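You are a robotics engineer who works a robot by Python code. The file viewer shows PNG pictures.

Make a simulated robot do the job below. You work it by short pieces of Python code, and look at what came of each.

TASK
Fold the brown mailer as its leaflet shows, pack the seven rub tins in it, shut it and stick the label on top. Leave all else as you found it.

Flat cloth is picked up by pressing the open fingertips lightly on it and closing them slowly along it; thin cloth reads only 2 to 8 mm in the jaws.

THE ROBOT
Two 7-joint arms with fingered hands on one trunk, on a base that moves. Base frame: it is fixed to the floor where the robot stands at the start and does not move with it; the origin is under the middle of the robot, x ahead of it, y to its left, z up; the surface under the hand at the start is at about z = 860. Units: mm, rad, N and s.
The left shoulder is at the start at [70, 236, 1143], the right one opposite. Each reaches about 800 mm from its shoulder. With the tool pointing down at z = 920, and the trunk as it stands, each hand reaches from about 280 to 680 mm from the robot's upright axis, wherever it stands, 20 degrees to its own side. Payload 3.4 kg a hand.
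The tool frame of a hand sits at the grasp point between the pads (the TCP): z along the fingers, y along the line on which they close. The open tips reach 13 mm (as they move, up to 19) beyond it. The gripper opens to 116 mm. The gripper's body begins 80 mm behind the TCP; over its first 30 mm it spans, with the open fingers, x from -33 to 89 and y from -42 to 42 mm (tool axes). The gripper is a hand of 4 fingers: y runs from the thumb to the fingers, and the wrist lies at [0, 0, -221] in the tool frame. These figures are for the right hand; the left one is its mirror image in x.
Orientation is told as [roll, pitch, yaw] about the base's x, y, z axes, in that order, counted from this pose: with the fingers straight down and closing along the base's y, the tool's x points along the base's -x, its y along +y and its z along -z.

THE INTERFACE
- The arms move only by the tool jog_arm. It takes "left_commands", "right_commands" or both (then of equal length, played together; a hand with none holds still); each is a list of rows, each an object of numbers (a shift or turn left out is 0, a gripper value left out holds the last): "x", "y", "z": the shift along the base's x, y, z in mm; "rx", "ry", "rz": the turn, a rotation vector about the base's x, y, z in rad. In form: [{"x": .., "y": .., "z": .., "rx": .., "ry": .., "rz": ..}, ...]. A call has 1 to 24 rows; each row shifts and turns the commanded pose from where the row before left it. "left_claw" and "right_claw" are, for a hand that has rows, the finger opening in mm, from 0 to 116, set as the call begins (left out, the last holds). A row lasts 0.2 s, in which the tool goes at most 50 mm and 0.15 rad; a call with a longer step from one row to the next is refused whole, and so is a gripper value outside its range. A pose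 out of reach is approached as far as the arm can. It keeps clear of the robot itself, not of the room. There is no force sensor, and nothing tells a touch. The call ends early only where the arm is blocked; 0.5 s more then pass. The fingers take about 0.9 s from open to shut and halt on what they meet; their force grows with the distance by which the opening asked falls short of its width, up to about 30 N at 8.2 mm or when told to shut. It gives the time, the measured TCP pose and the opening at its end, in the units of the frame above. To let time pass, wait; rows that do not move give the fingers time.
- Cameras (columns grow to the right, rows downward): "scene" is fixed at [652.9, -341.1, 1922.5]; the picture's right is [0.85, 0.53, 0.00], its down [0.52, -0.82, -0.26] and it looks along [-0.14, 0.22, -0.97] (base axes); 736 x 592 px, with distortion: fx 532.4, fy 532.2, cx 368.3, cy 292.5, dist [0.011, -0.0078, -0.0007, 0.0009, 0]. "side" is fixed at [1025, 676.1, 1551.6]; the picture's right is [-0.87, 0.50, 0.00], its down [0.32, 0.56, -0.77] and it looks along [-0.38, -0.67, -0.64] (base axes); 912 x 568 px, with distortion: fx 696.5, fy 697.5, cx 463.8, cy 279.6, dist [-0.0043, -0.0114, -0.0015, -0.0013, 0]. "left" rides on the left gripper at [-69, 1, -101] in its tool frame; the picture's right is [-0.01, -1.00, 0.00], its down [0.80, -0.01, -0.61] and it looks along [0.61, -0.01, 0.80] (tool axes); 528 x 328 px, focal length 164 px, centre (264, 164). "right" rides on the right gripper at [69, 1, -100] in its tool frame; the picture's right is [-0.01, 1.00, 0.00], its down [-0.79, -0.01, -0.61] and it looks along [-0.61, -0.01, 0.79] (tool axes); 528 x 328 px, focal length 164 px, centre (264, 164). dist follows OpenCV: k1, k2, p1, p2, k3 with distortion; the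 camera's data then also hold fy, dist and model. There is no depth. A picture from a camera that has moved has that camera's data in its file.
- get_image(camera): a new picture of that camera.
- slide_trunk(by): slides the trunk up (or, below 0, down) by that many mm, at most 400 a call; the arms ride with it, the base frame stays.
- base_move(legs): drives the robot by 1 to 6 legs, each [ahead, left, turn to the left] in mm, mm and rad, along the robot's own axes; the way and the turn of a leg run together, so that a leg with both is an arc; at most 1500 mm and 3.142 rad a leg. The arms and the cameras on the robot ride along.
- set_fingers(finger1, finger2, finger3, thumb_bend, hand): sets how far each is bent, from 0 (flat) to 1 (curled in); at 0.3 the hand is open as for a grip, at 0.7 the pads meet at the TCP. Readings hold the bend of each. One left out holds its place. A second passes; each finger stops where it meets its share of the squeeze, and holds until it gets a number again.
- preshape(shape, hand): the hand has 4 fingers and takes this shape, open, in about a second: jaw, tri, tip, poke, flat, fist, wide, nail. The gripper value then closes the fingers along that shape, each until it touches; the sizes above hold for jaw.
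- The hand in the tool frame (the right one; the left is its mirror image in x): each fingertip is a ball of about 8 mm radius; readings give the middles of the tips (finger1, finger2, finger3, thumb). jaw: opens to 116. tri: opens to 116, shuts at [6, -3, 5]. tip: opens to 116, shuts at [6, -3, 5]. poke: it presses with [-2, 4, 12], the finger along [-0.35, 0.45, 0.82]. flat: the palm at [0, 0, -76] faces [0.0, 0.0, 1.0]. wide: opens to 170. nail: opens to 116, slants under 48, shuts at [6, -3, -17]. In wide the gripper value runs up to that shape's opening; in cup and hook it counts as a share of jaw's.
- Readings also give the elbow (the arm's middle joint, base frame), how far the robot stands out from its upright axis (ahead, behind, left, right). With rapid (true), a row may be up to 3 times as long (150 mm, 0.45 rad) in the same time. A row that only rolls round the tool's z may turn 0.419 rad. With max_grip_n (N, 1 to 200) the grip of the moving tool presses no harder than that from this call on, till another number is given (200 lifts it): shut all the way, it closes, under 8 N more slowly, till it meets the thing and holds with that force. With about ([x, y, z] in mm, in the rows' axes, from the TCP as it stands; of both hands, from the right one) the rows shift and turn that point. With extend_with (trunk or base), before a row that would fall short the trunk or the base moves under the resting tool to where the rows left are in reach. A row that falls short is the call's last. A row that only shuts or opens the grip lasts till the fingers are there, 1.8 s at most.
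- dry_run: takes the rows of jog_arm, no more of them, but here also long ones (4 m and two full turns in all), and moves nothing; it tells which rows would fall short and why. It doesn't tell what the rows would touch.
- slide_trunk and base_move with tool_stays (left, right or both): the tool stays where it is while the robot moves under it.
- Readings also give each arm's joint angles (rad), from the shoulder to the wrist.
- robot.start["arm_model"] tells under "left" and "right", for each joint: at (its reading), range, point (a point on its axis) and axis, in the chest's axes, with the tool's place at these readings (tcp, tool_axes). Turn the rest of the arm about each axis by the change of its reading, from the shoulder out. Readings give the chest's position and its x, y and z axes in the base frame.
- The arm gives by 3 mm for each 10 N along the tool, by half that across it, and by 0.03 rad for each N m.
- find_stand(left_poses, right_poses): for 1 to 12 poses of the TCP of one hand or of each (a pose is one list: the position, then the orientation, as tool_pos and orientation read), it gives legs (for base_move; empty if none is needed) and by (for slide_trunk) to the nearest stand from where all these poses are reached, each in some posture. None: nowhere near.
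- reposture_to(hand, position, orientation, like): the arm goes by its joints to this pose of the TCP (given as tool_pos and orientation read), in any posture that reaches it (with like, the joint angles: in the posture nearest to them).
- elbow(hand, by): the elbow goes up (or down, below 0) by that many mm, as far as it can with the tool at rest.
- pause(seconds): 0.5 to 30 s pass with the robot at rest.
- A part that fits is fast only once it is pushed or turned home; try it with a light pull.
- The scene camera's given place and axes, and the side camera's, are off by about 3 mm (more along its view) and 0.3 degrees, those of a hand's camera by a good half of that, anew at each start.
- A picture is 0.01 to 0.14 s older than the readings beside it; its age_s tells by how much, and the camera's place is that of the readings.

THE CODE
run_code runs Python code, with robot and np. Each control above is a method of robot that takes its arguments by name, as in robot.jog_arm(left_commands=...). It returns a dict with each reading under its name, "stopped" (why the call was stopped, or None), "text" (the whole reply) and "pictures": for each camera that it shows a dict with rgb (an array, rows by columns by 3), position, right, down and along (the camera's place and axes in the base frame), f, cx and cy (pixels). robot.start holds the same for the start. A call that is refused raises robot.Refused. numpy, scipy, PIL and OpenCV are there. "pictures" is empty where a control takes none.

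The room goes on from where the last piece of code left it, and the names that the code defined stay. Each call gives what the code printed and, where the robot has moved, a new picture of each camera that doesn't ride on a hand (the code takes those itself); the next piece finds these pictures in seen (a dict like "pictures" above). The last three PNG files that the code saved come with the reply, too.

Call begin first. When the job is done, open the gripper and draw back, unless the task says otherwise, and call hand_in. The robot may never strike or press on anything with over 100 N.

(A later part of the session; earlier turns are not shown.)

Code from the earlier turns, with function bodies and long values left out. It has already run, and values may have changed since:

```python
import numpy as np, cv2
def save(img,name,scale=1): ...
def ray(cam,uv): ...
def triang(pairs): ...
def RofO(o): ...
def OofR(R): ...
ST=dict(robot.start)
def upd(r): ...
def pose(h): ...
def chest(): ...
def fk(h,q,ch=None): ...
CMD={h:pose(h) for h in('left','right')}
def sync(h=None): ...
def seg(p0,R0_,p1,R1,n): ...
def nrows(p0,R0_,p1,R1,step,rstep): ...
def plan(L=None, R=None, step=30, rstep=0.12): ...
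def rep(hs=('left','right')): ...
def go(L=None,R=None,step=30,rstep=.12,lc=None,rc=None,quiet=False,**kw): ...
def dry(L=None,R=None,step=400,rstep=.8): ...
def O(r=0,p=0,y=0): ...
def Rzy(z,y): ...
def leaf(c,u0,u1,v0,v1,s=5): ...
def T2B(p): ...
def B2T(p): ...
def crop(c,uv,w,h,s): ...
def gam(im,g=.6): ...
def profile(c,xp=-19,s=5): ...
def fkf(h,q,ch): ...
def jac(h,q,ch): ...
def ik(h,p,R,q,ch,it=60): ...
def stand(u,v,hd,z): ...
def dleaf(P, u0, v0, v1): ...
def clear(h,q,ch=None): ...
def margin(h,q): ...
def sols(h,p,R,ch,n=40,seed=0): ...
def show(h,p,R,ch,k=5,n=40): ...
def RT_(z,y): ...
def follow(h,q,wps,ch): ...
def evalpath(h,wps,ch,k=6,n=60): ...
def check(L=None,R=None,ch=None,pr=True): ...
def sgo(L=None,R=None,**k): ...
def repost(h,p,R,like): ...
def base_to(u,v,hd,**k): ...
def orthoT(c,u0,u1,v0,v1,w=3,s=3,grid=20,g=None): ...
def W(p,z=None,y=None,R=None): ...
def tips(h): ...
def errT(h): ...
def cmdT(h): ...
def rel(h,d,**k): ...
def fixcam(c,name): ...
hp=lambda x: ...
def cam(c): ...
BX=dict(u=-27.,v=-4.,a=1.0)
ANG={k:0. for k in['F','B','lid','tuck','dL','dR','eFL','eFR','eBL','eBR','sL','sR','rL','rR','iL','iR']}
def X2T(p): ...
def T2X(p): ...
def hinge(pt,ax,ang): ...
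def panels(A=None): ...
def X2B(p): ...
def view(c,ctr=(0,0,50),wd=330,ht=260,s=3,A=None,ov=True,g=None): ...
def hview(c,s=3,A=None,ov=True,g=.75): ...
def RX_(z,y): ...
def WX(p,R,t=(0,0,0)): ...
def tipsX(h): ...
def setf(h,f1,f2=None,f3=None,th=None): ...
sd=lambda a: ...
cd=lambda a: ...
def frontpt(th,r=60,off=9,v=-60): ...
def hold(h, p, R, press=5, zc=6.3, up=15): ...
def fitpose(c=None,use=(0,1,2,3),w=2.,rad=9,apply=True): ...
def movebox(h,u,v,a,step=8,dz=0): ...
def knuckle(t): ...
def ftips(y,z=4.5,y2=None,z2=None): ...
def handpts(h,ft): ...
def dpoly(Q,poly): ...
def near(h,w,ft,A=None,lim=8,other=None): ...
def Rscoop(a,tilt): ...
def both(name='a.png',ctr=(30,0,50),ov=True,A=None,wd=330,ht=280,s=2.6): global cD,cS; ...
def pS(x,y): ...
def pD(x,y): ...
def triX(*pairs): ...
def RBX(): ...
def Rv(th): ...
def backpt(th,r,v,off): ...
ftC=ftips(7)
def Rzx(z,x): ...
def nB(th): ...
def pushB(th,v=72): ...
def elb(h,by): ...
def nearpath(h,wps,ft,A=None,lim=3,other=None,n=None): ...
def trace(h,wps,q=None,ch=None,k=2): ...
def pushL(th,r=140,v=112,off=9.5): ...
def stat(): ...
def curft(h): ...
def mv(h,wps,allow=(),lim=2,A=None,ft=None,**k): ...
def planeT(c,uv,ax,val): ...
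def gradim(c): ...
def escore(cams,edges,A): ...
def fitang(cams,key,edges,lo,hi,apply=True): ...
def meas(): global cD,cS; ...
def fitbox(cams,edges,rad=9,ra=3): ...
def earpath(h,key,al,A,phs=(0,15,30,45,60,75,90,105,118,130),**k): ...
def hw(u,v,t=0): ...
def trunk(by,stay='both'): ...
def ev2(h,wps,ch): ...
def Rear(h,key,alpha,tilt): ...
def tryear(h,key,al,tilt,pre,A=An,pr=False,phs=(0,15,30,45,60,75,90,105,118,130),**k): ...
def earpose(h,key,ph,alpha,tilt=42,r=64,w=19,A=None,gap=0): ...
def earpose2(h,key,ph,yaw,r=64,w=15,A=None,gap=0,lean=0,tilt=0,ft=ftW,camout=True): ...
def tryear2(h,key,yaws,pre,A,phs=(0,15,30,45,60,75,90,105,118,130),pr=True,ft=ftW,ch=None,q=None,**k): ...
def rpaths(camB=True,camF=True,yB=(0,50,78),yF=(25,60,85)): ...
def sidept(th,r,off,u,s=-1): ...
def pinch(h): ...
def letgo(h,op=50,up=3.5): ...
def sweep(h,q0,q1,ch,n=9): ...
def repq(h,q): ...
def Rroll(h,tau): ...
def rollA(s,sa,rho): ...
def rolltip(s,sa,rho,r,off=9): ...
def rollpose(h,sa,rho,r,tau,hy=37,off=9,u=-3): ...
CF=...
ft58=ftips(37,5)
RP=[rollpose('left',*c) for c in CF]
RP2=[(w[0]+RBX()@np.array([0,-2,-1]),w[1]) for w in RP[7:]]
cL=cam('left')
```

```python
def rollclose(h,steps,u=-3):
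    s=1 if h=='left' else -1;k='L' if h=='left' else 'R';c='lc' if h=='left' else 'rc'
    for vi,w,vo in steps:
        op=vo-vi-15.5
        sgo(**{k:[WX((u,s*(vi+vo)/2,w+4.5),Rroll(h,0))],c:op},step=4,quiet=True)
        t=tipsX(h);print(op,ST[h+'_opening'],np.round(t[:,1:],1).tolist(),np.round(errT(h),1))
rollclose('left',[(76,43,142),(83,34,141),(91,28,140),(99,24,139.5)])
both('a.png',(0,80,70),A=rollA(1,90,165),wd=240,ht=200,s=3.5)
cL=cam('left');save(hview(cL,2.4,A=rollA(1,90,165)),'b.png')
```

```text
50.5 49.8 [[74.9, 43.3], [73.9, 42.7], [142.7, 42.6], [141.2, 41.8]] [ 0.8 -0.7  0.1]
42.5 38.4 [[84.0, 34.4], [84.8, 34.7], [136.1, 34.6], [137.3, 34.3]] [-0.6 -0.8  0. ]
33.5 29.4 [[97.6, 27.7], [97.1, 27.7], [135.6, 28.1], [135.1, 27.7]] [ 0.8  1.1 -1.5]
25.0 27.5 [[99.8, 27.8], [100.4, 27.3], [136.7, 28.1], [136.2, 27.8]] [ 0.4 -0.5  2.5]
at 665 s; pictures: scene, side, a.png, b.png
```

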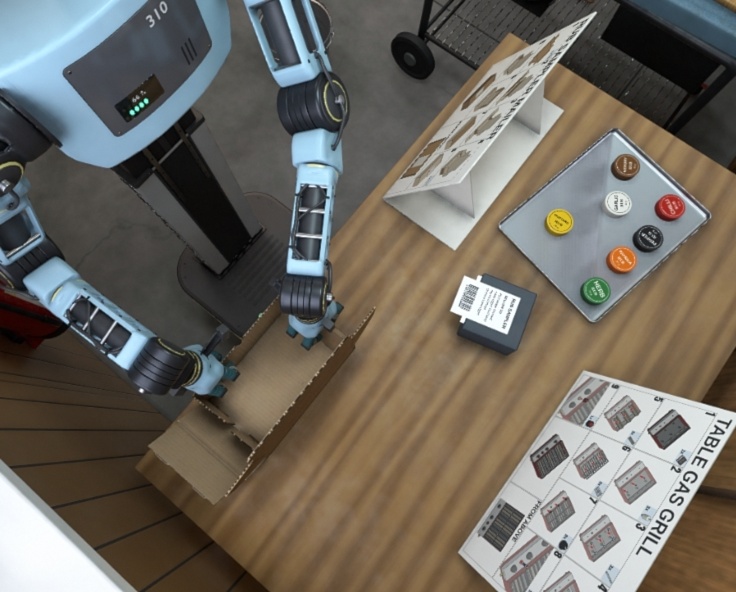

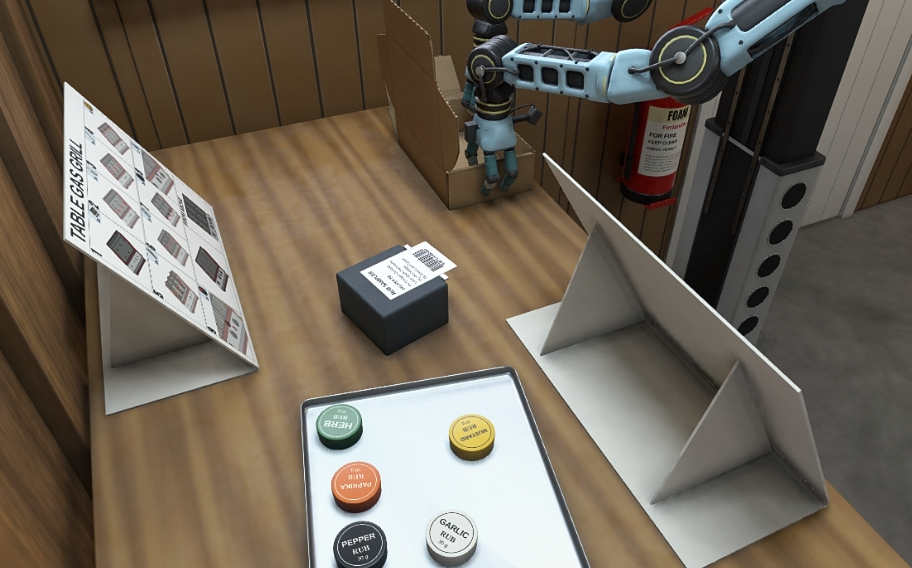

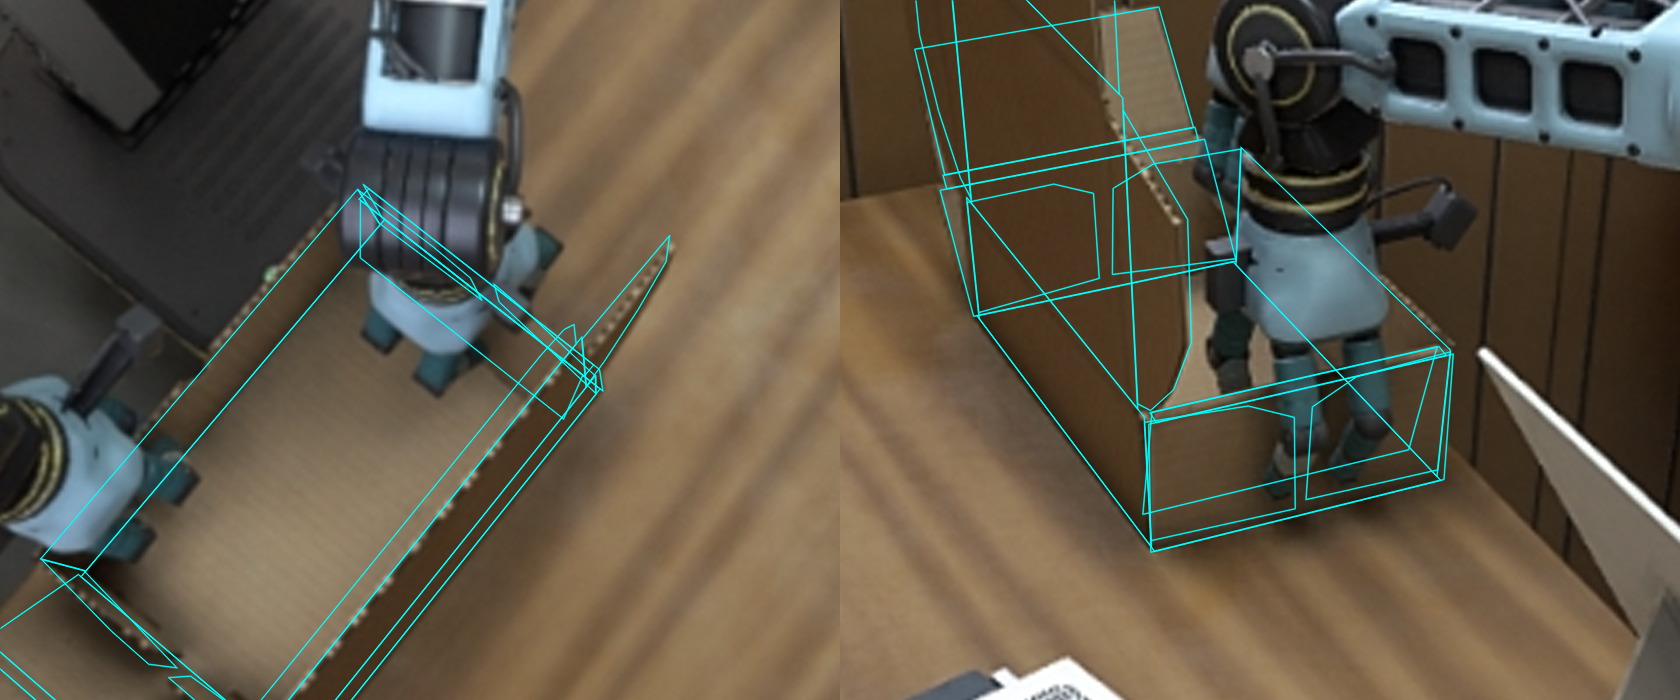

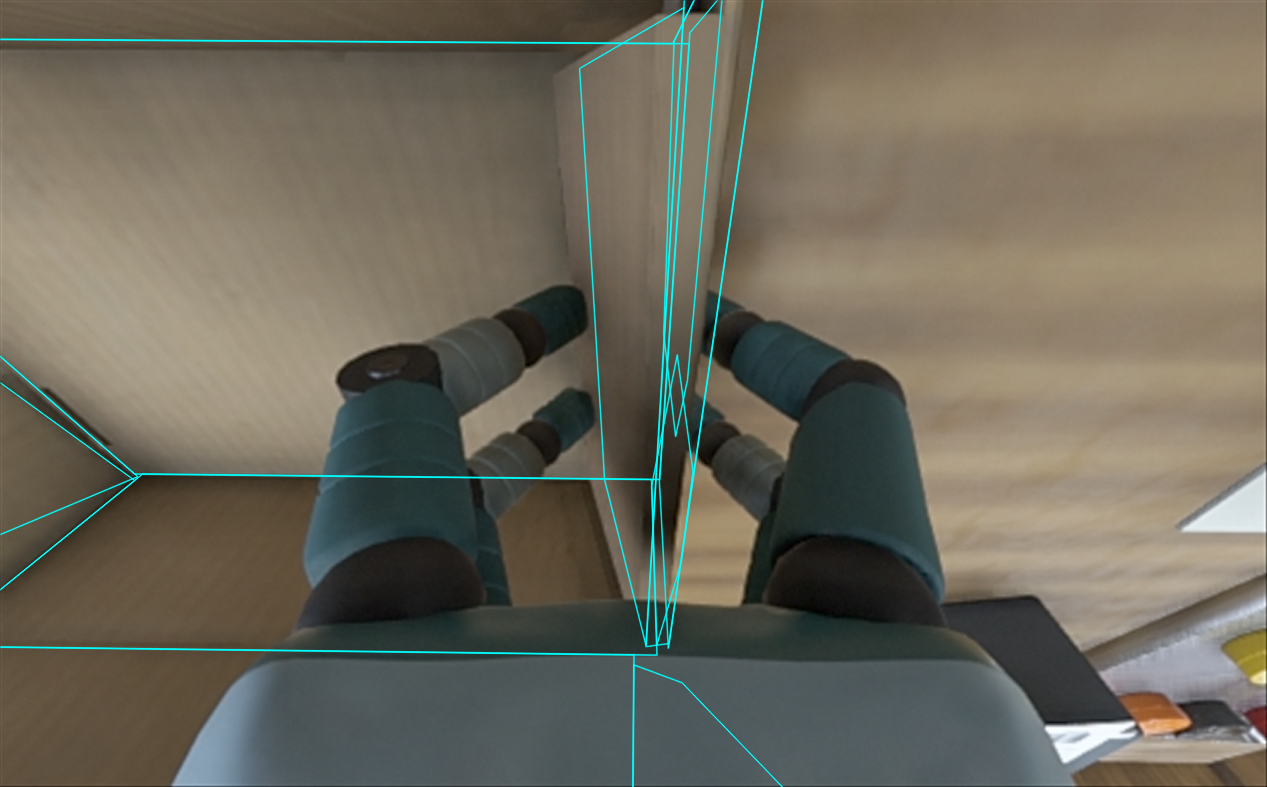

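```python
print(np.round(T2X(B2T(CMD['left'][0])),1))
sgo(L=[WX((-3,121.5,33.5),Rroll('left',0))],lc=16,step=2,quiet=True);upd(robot.pause(seconds=.5))
print(ST['left_opening'],np.round(tipsX('left'),1).tolist(),errT('left'))
sgo(L=[WX((-3,124,34.5),Rroll('left',0))],lc=0,step=2,quiet=True);upd(robot.pause(seconds=.8))
print(ST['left_opening'],np.round(tipsX('left'),1).tolist(),errT('left'))
both('a.png',(0,80,70),A=rollA(1,90,180),wd=240,ht=200,s=3.5)
cL=cam('left');save(hview(cL,2.4,ov=False),'b.png')
```

```text
[ -3.  119.2  28.5]
17.1 [[-20.7, 112.3, 29.8], [17.8, 112.5, 30.4], [17.8, 133.6, 29.4], [-20.8, 134.5, 30.3]] [ 1.5277541   1.26535402 -1.8       ]
17.5 [[-20.0, 114.7, 32.2], [17.7, 115.3, 32.1], [17.3, 134.5, 32.5], [-20.6, 133.6, 31.6]] [ 1.3918671   0.05823248 -1.4       ]
at 668 s; pictures: scene, side, a.png, b.png
```

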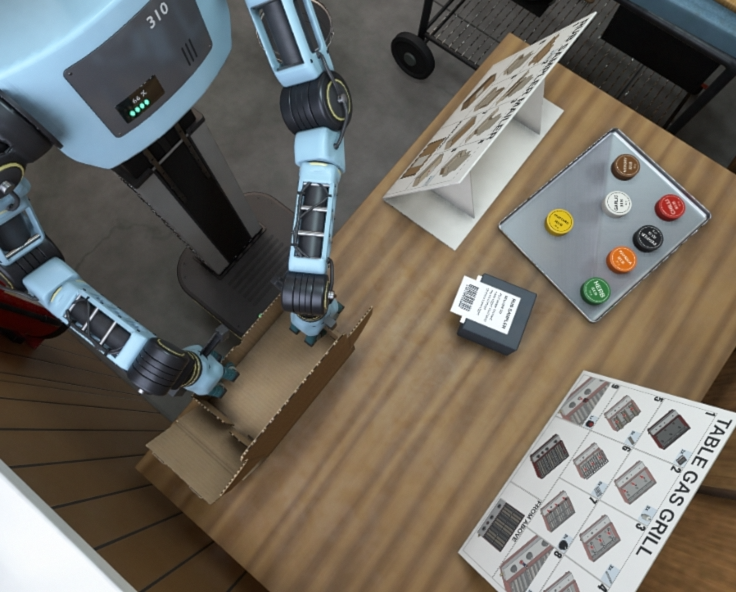

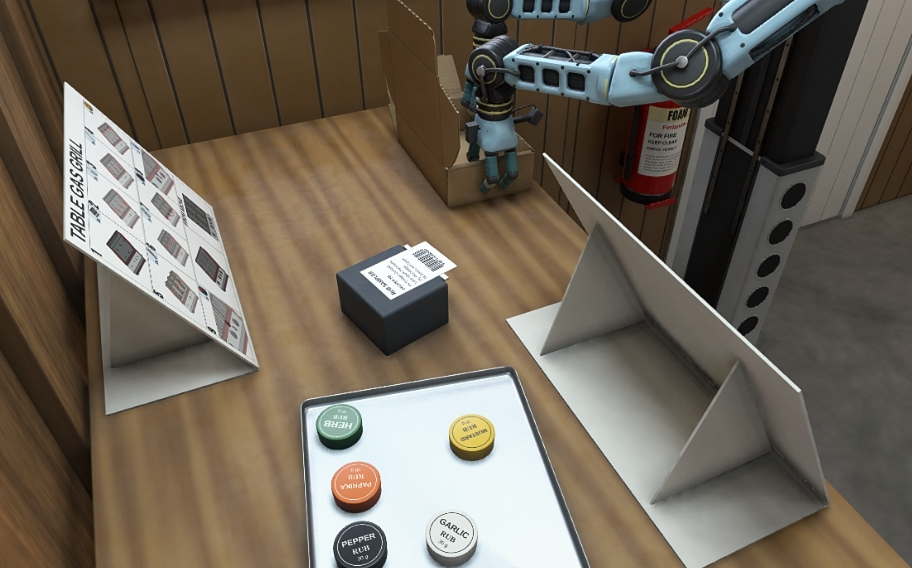

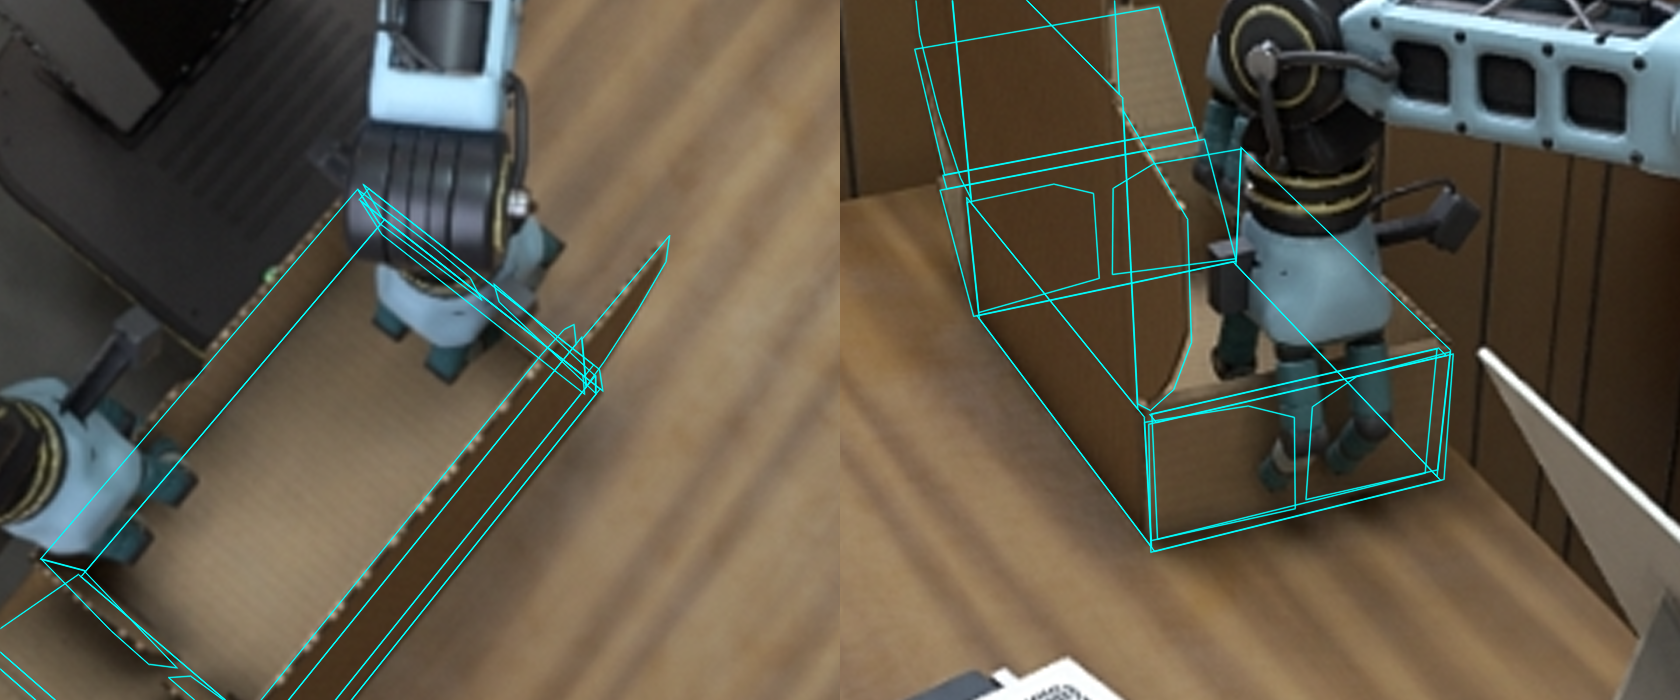

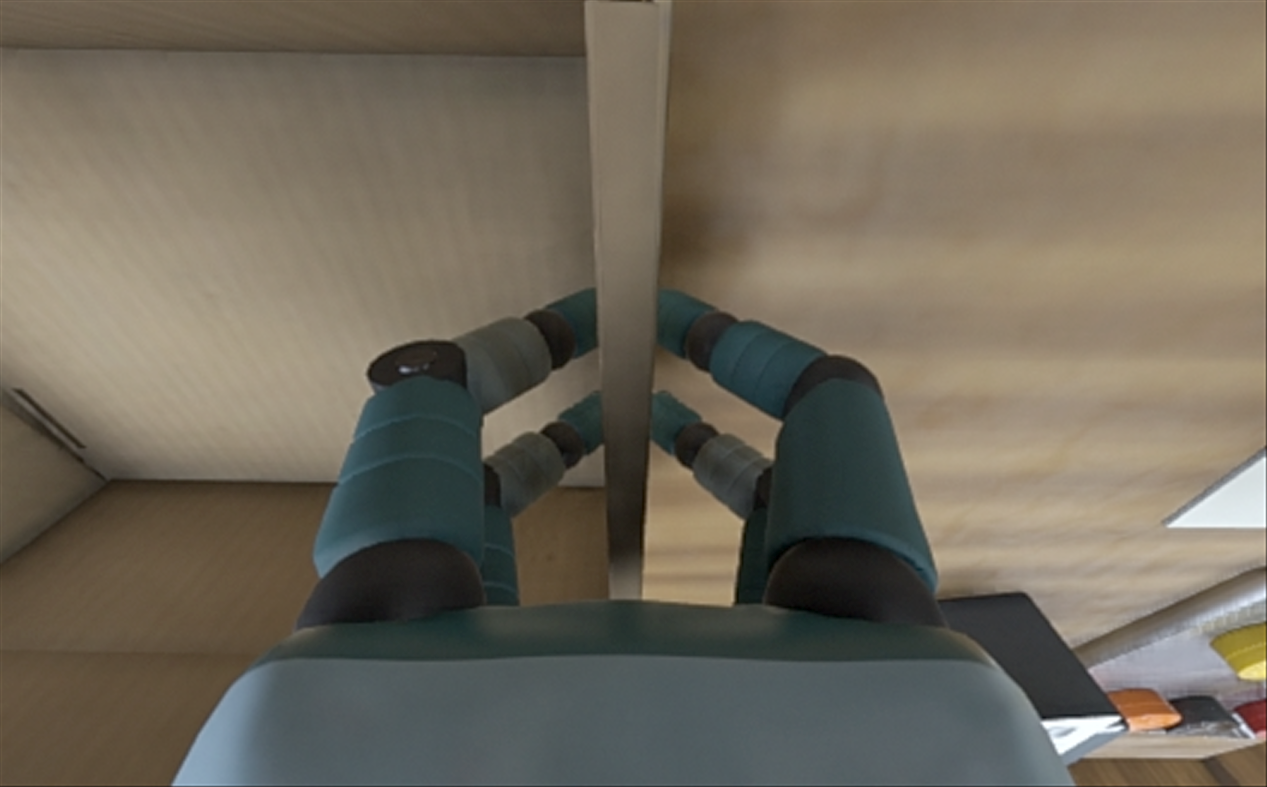

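```python
sgo(L=[WX((-4,124,27),Rroll('left',0))],step=2,quiet=True)
print(ST['left_opening'],np.round(tipsX('left'),1).tolist(),errT('left'))
sgo(L=[WX((-4,124,30.5),Rroll('left',0))],step=2,quiet=True)
go(L=[(None,None)],lc=24,quiet=True);upd(robot.pause(seconds=.8))
print(ST['left_opening'],np.round(tipsX('left'),1).tolist(),errT('left'))
go(L=[(None,None)],lc=44,quiet=True);upd(robot.pause(seconds=.8))
both('a.png',(0,80,70),A=rollA(1,90,180),wd=240,ht=200,s=3.5)
cL=cam('left');cR=cam('right');save(np.vstack([hview(cL,2.2,ov=False),hview(cR,2.2,ov=False)]),'b.png')
```

```text
17.8 [[-21.2, 114.3, 28.0], [16.5, 115.0, 27.7], [16.1, 134.2, 28.1], [-21.8, 133.2, 27.4]] [ 1.21934652 -0.26610606  1.8       ]
23.1 [[-22.8, 111.3, 27.8], [15.0, 110.3, 29.5], [14.6, 135.5, 28.8], [-22.7, 135.4, 28.9]] [-0.37726509 -1.33887415 -0.4       ]
at 674 s; pictures: scene, side, a.png, b.png
```

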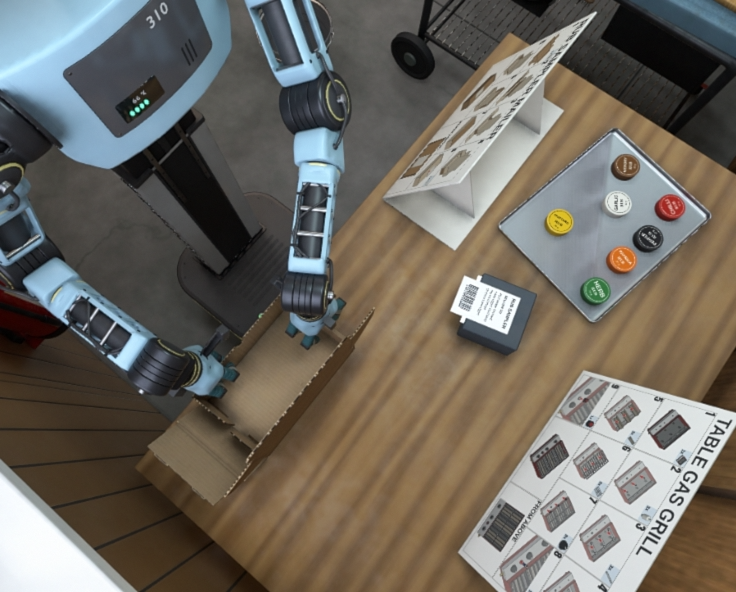

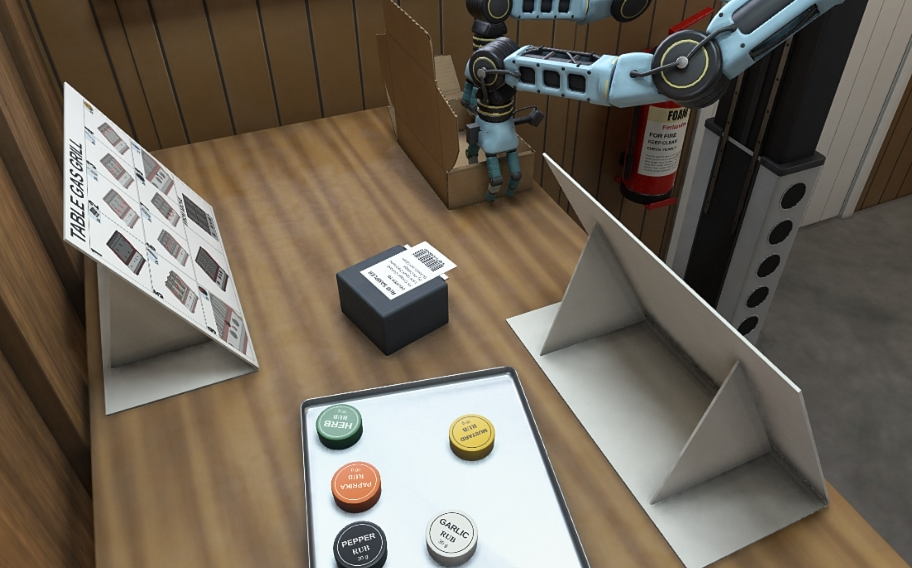

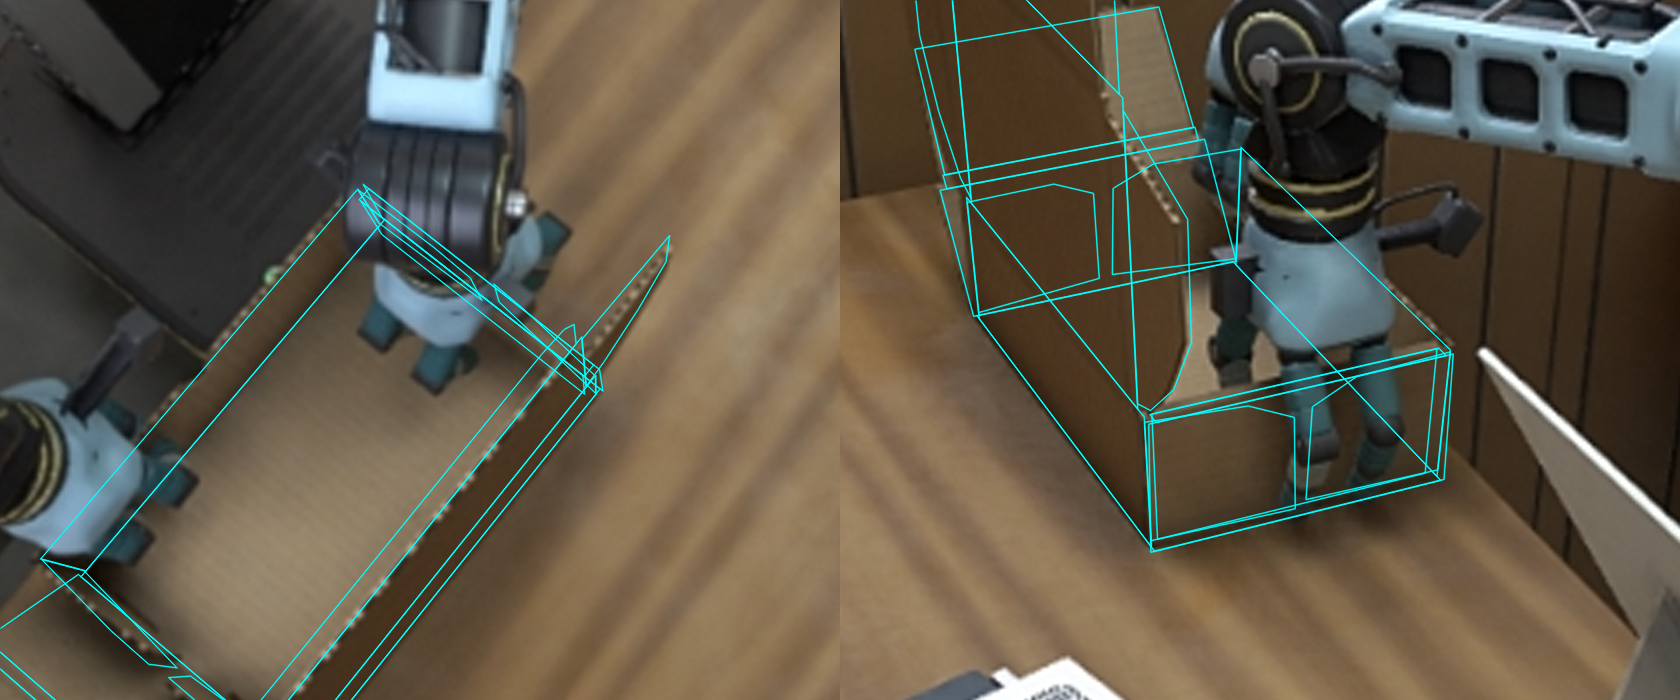

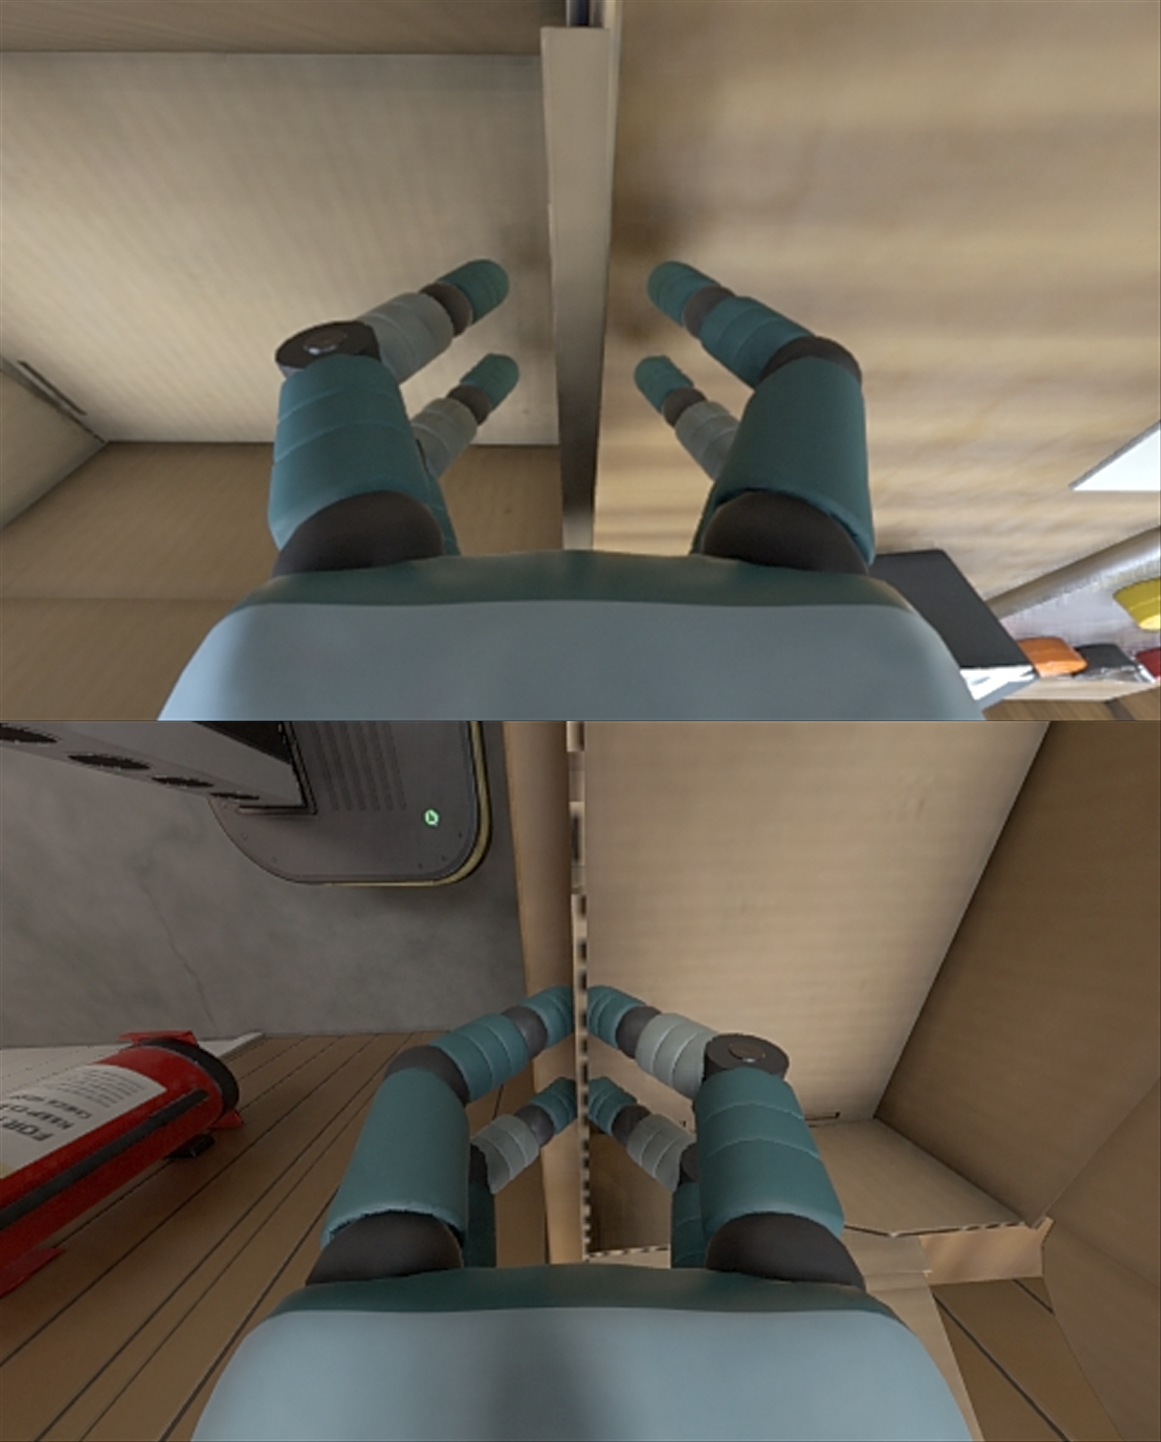

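```python
ANG.update(rollA(1,90,180));BX['v']-=2.5
def pinch(h,pre=12):
    k='L' if h=='left' else 'R';c='lc' if h=='left' else 'rc'
    go(**{k:[(None,None)],c:pre},quiet=True);upd(robot.pause(seconds=.6))
    go(**{k:[(None,None)],c:0},max_grip_n=200,quiet=True);upd(robot.pause(seconds=.8))
sgo(L=[WX((-4,127,40),Rroll('left',0))],step=5,quiet=True)
pinch('left',28);print(np.round(tipsX('left'),1))
letgo('right',58,up=3)
p,R=CMD['right']
mv('right',[(p+RBX()@np.array([0,0,55]),R),(p+RBX()@np.array([-90,-10,62]),RX_((.25,.15,-1),(1,0,0)))],step=20)
print(np.round(tips('right')))
movebox('left',-62,100,0,step=12,dz=.5)
cS=cam('scene');cD=cam('side')
both('a.png',(0,0,50),wd=300,ht=260,s=2.8)
```

```text
[[-25.3 117.5  35.2]
 [ 13.2 117.1  35. ]
 [ 12.9 136.5  34.8]
 [-25.4 136.9  34.3]]
right p [ 261.1 -397.5  965.7] o [0.239, 0.152, -1.677] err [-2.4  0.1 -2.3] [ 0.003  0.003 -0.001] open 57.3 q [-0.8   0.21  0.32  2.5   0.53 -1.49  0.01] elb [ -93. -374. 1155.]
[[-200. -126.  114.]
 [-198. -163.  107.]
 [-270. -160.   90.]
 [-271. -122.   96.]]
left p [469.5 -48.2 899.8] o [0.007, -0.002, 3.033] err [ 0.8 -1.6 -0.7] [-0.007  0.003 -0.004] open 5.4 q [ 0.54  0.37 -1.    1.56  0.64 -1.57 -0.68] elb [ 290.  198. 1140.]
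at 687 s; pictures: scene, side, a.png
```

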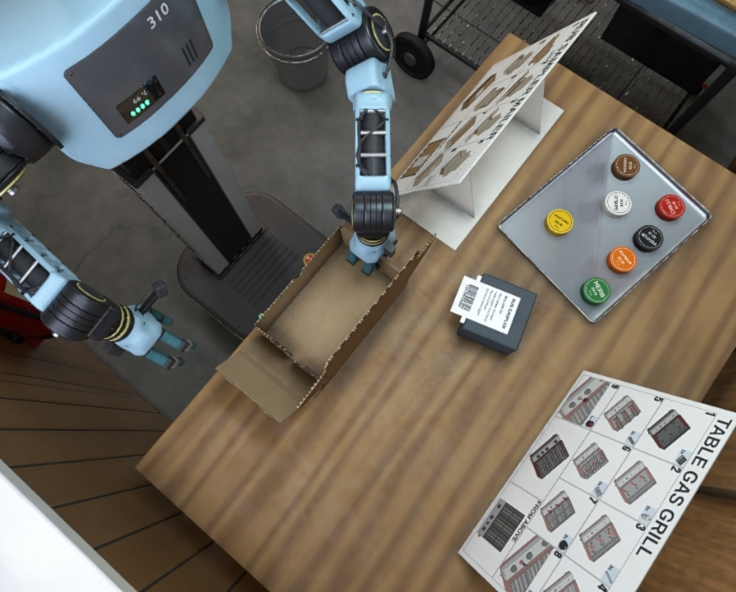

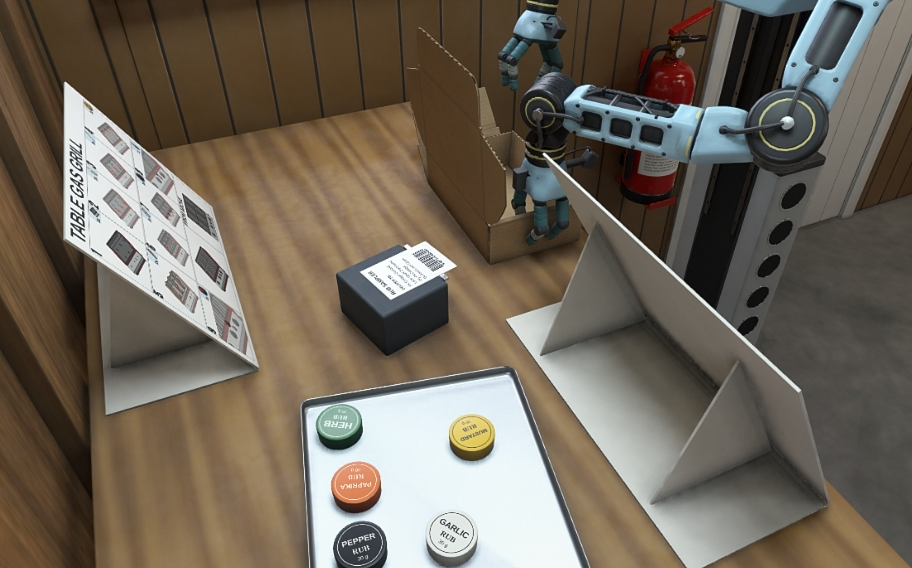

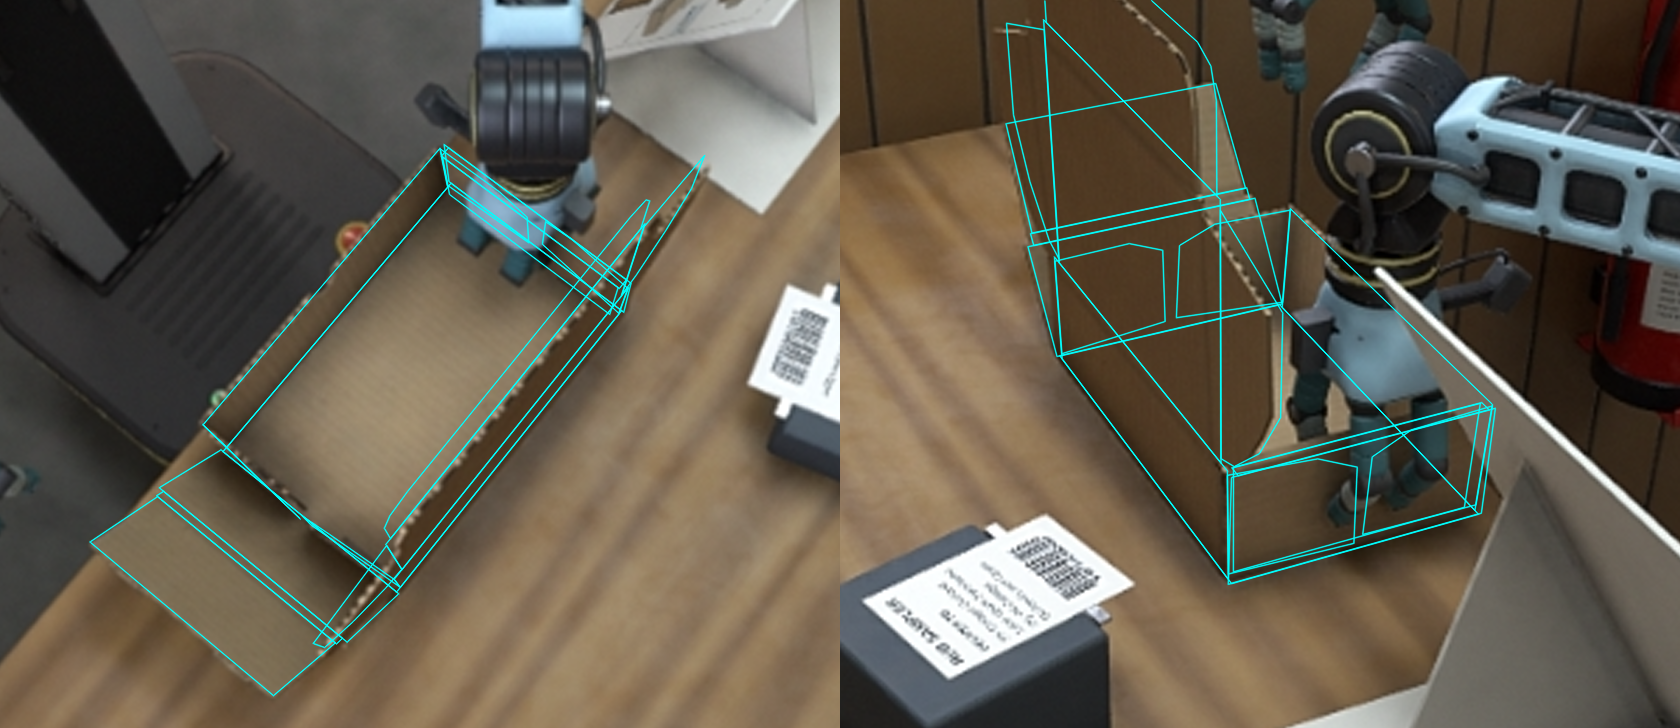

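```python
ANG.update(B=87,lid=0,F=88)
rel('left',(0,0,-5),step=2)
w0=rollpose('right',52,0,48,38,off=30)
pre=[WX((-150,-280,100),RX_((.25,.3,-1),(1,.6,0))),WX((-90,-290,85),Rroll('right',30)),w0]
RP=[rollpose('right',*c) for c in CF]
for c,w in zip(CF,RP): print(c,np.round(T2X(B2T(w[0]))),near('right',w,ft58,rollA(-1,*c[:2]),lim=8,other=(CMD['left'],ftC)))
nearpath('right',pre,ft58,lim=6)
trace('right',pre+RP,k=3)
```

```text
left p [469.3 -47.1 897. ] o [0.005, 0.001, 3.036] err [ 0.6 -0.5  1.5] [-0.005 -0.    -0.001] open 5.5 q [ 0.54  0.36 -1.    1.55  0.64 -1.57 -0.68] elb [ 290.  198. 1140.]
(52, 0, 48, 38) [  -3. -250.   80.] ['iR-dist0 -7', 'iR-tip1 0']
(65, 8, 48, 38) [  -3. -220.  100.] ['iR-tip0 -0', 'iR-dist1 0']
(78, 20, 48, 36) [  -3. -182.  113.] ['iR-tip1 -0', 'iR-dist1 4']
(89, 32, 47, 34) [  -3. -147.  112.] ['iR-tip0 -0', 'iR-dist0 7']
(90, 50, 46, 28) [  -3. -133.  106.] ['iR-tip0 -0']
(90, 70, 46, 20) [  -3. -123.   98.] ['iR-tip1 -0']
(90, 90, 48, 10) [  -3. -115.   89.] ['iR-tip0 0']
(90, 110, 51, 3) [  -3. -111.   74.] ['eFR-tip3 6', 'eBR-tip2 7', 'sR-tip2 7', 'iR-tip0 -0']
(90, 128, 54, 3) [  -3. -113.   56.] ['iR-tip0 -0']
near right {}
    [-0.8   0.25  0.35  2.47  0.6  -1.48 -0.08] True ('sill', 145) [-591. -169.  298.]
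    [-0.78  0.37  0.42  2.37  0.8  -1.43 -0.35] True ('sill', 111) [-579. -202.  304.]
    [-0.73  0.49  0.44  2.25  0.97 -1.4  -0.63] True ('sill', 81) [-560. -231.  308.]
    [-0.65  0.6   0.4   2.12  1.11 -1.4  -0.91] True ('sill', 61) [-534. -255.  310.]
    [-0.54  0.7   0.33  1.98  1.23 -1.43 -1.19] True ('sill', 44) [-502. -275.  313.]
    [-0.38  0.78  0.21  1.83  1.32 -1.48 -1.47] True ('sill', 32) [-467. -289.  314.]
    [-0.08  0.76  0.01  1.58  1.36 -1.52 -1.62] True ('sill', 28) [-410. -280.  301.]
    [ 0.13  0.68 -0.1   1.42  1.35 -1.54 -1.62] True ('sill', 45) [-367. -262.  292.]
    [ 0.11  0.66 -0.13  1.61  1.31 -1.54 -1.43] True ('sill', 71) [-369. -256.  286.]
    [ 0.14  0.6  -0.24  1.73  1.19 -1.53 -1.26] True ('sill', 87) [-362. -240.  277.]
    [ 0.21  0.57 -0.38  1.78  0.99 -1.56 -1.11] True ('sill', 96) [-347. -231.  276.]
    [ 0.31  0.51 -0.57  1.78  0.75 -1.65 -0.95] True ('sill', 115) [-323. -212.  274.]
    [ 0.34  0.46 -0.68  1.69  0.62 -1.64 -0.91] True ('tab', 88) [-316. -198.  270.]
    [ 0.34  0.46 -0.68  1.69  0.62 -1.64 -0.91] True ('tab', 88) [-316. -198.  270.]
at 688 s; pictures: scene, side
```

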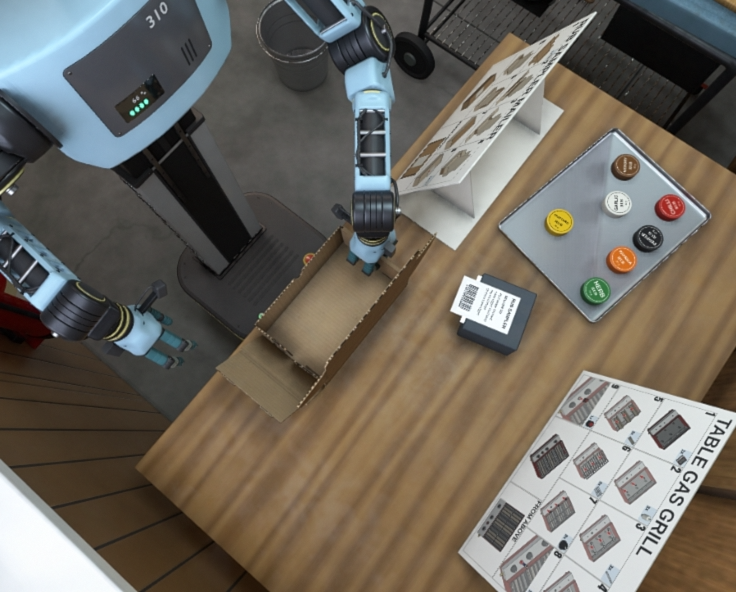

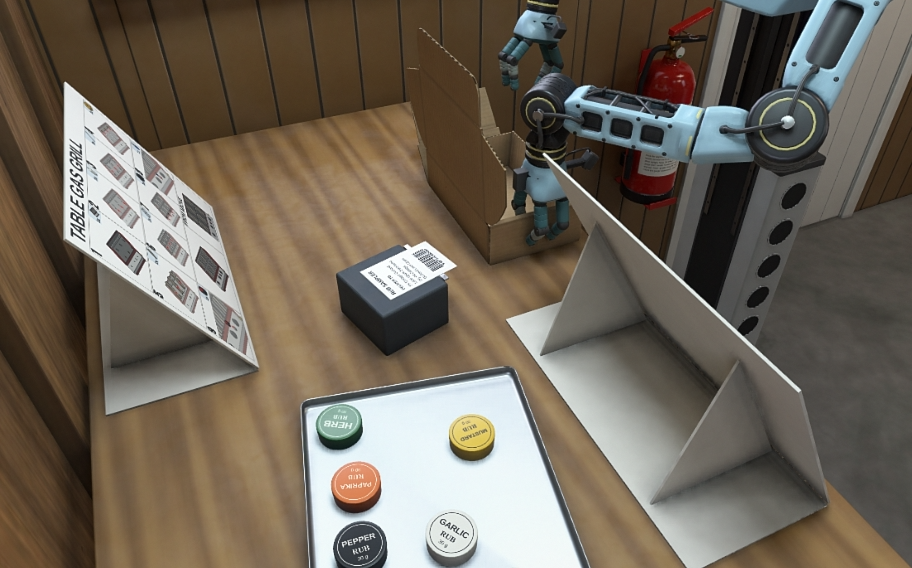

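```python
rel('left',(0,0,-2),step=2,quiet=True);print(errT('left'))
for w in pre:
    mv('right',[w],step=25);print(clear('right',np.array(ST['right_joint angles'])))
sgo(R=RP[:4],step=7)
both('c.png',(0,-80,70),A=rollA(-1,89,32),wd=240,ht=200,s=3.5)
sgo(R=RP[4:7],step=5,rstep=.06)
both('a.png',(0,-80,70),A=rollA(-1,90,90),wd=240,ht=200,s=3.5)
cR=cam('right');save(hview(cR,2.4,A=rollA(-1,90,90)),'b.png');print(np.round(tipsX('right'),1))
```

```text
[ 0.6651894  -0.48849362  3.4       ]
right p [ 279.6 -437.6  959.5] o [0.349, 0.134, -1.139] err [-1.3 -1.4 -0.5] [ 0.005  0.004 -0.004] open 57.3 q [-0.77  0.45  0.46  2.3   0.92 -1.4  -0.54] elb [ -81. -444. 1167.]
('sill', 89)
right p [ 338.1 -454.5  943. ] o [0.526, 0.005, -0.108] err [-1.5 -2.1 -2. ] [ 0.003  0.005 -0.003] open 57.3 q [-0.34  0.82  0.16  1.79  1.35 -1.48 -1.56] elb [  27. -526. 1177.]
('sill', 29)
right p [ 427.5 -440.9  923.2] o [0.663, 0.0, -0.102] err [-1.  -2.4 -3.4] [-0.     0.     0.003] open 57.3 q [ 0.13  0.69 -0.1   1.35  1.36 -1.53 -1.69] elb [ 120. -505. 1156.]
('sill', 32)
right p [ 439.9 -321.   970.2] o [0.597, 0.003, -0.109] err [-1.1 -1.6 -1.4] [ 0.004  0.003 -0.004] open 56.2 q [ 0.12  0.6  -0.22  1.75  1.19 -1.53 -1.25] elb [ 122. -482. 1135.]
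right p [ 443.  -286.4  947.2] o [0.179, -0.001, -0.109] err [-1.4  0.7 -1.5] [ 0.004 -0.001 -0.004] open 57.6 q [ 0.3   0.52 -0.56  1.8   0.74 -1.65 -0.94] elb [ 163. -459. 1131.]
[[ -23.4  -76.1   88.2]
 [  14.9  -76.4   89. ]
 [  14.3 -149.5   76.3]
 [ -24.  -149.9   76.1]]
at 701 s; pictures: scene, side, c.png, a.png, b.png
```

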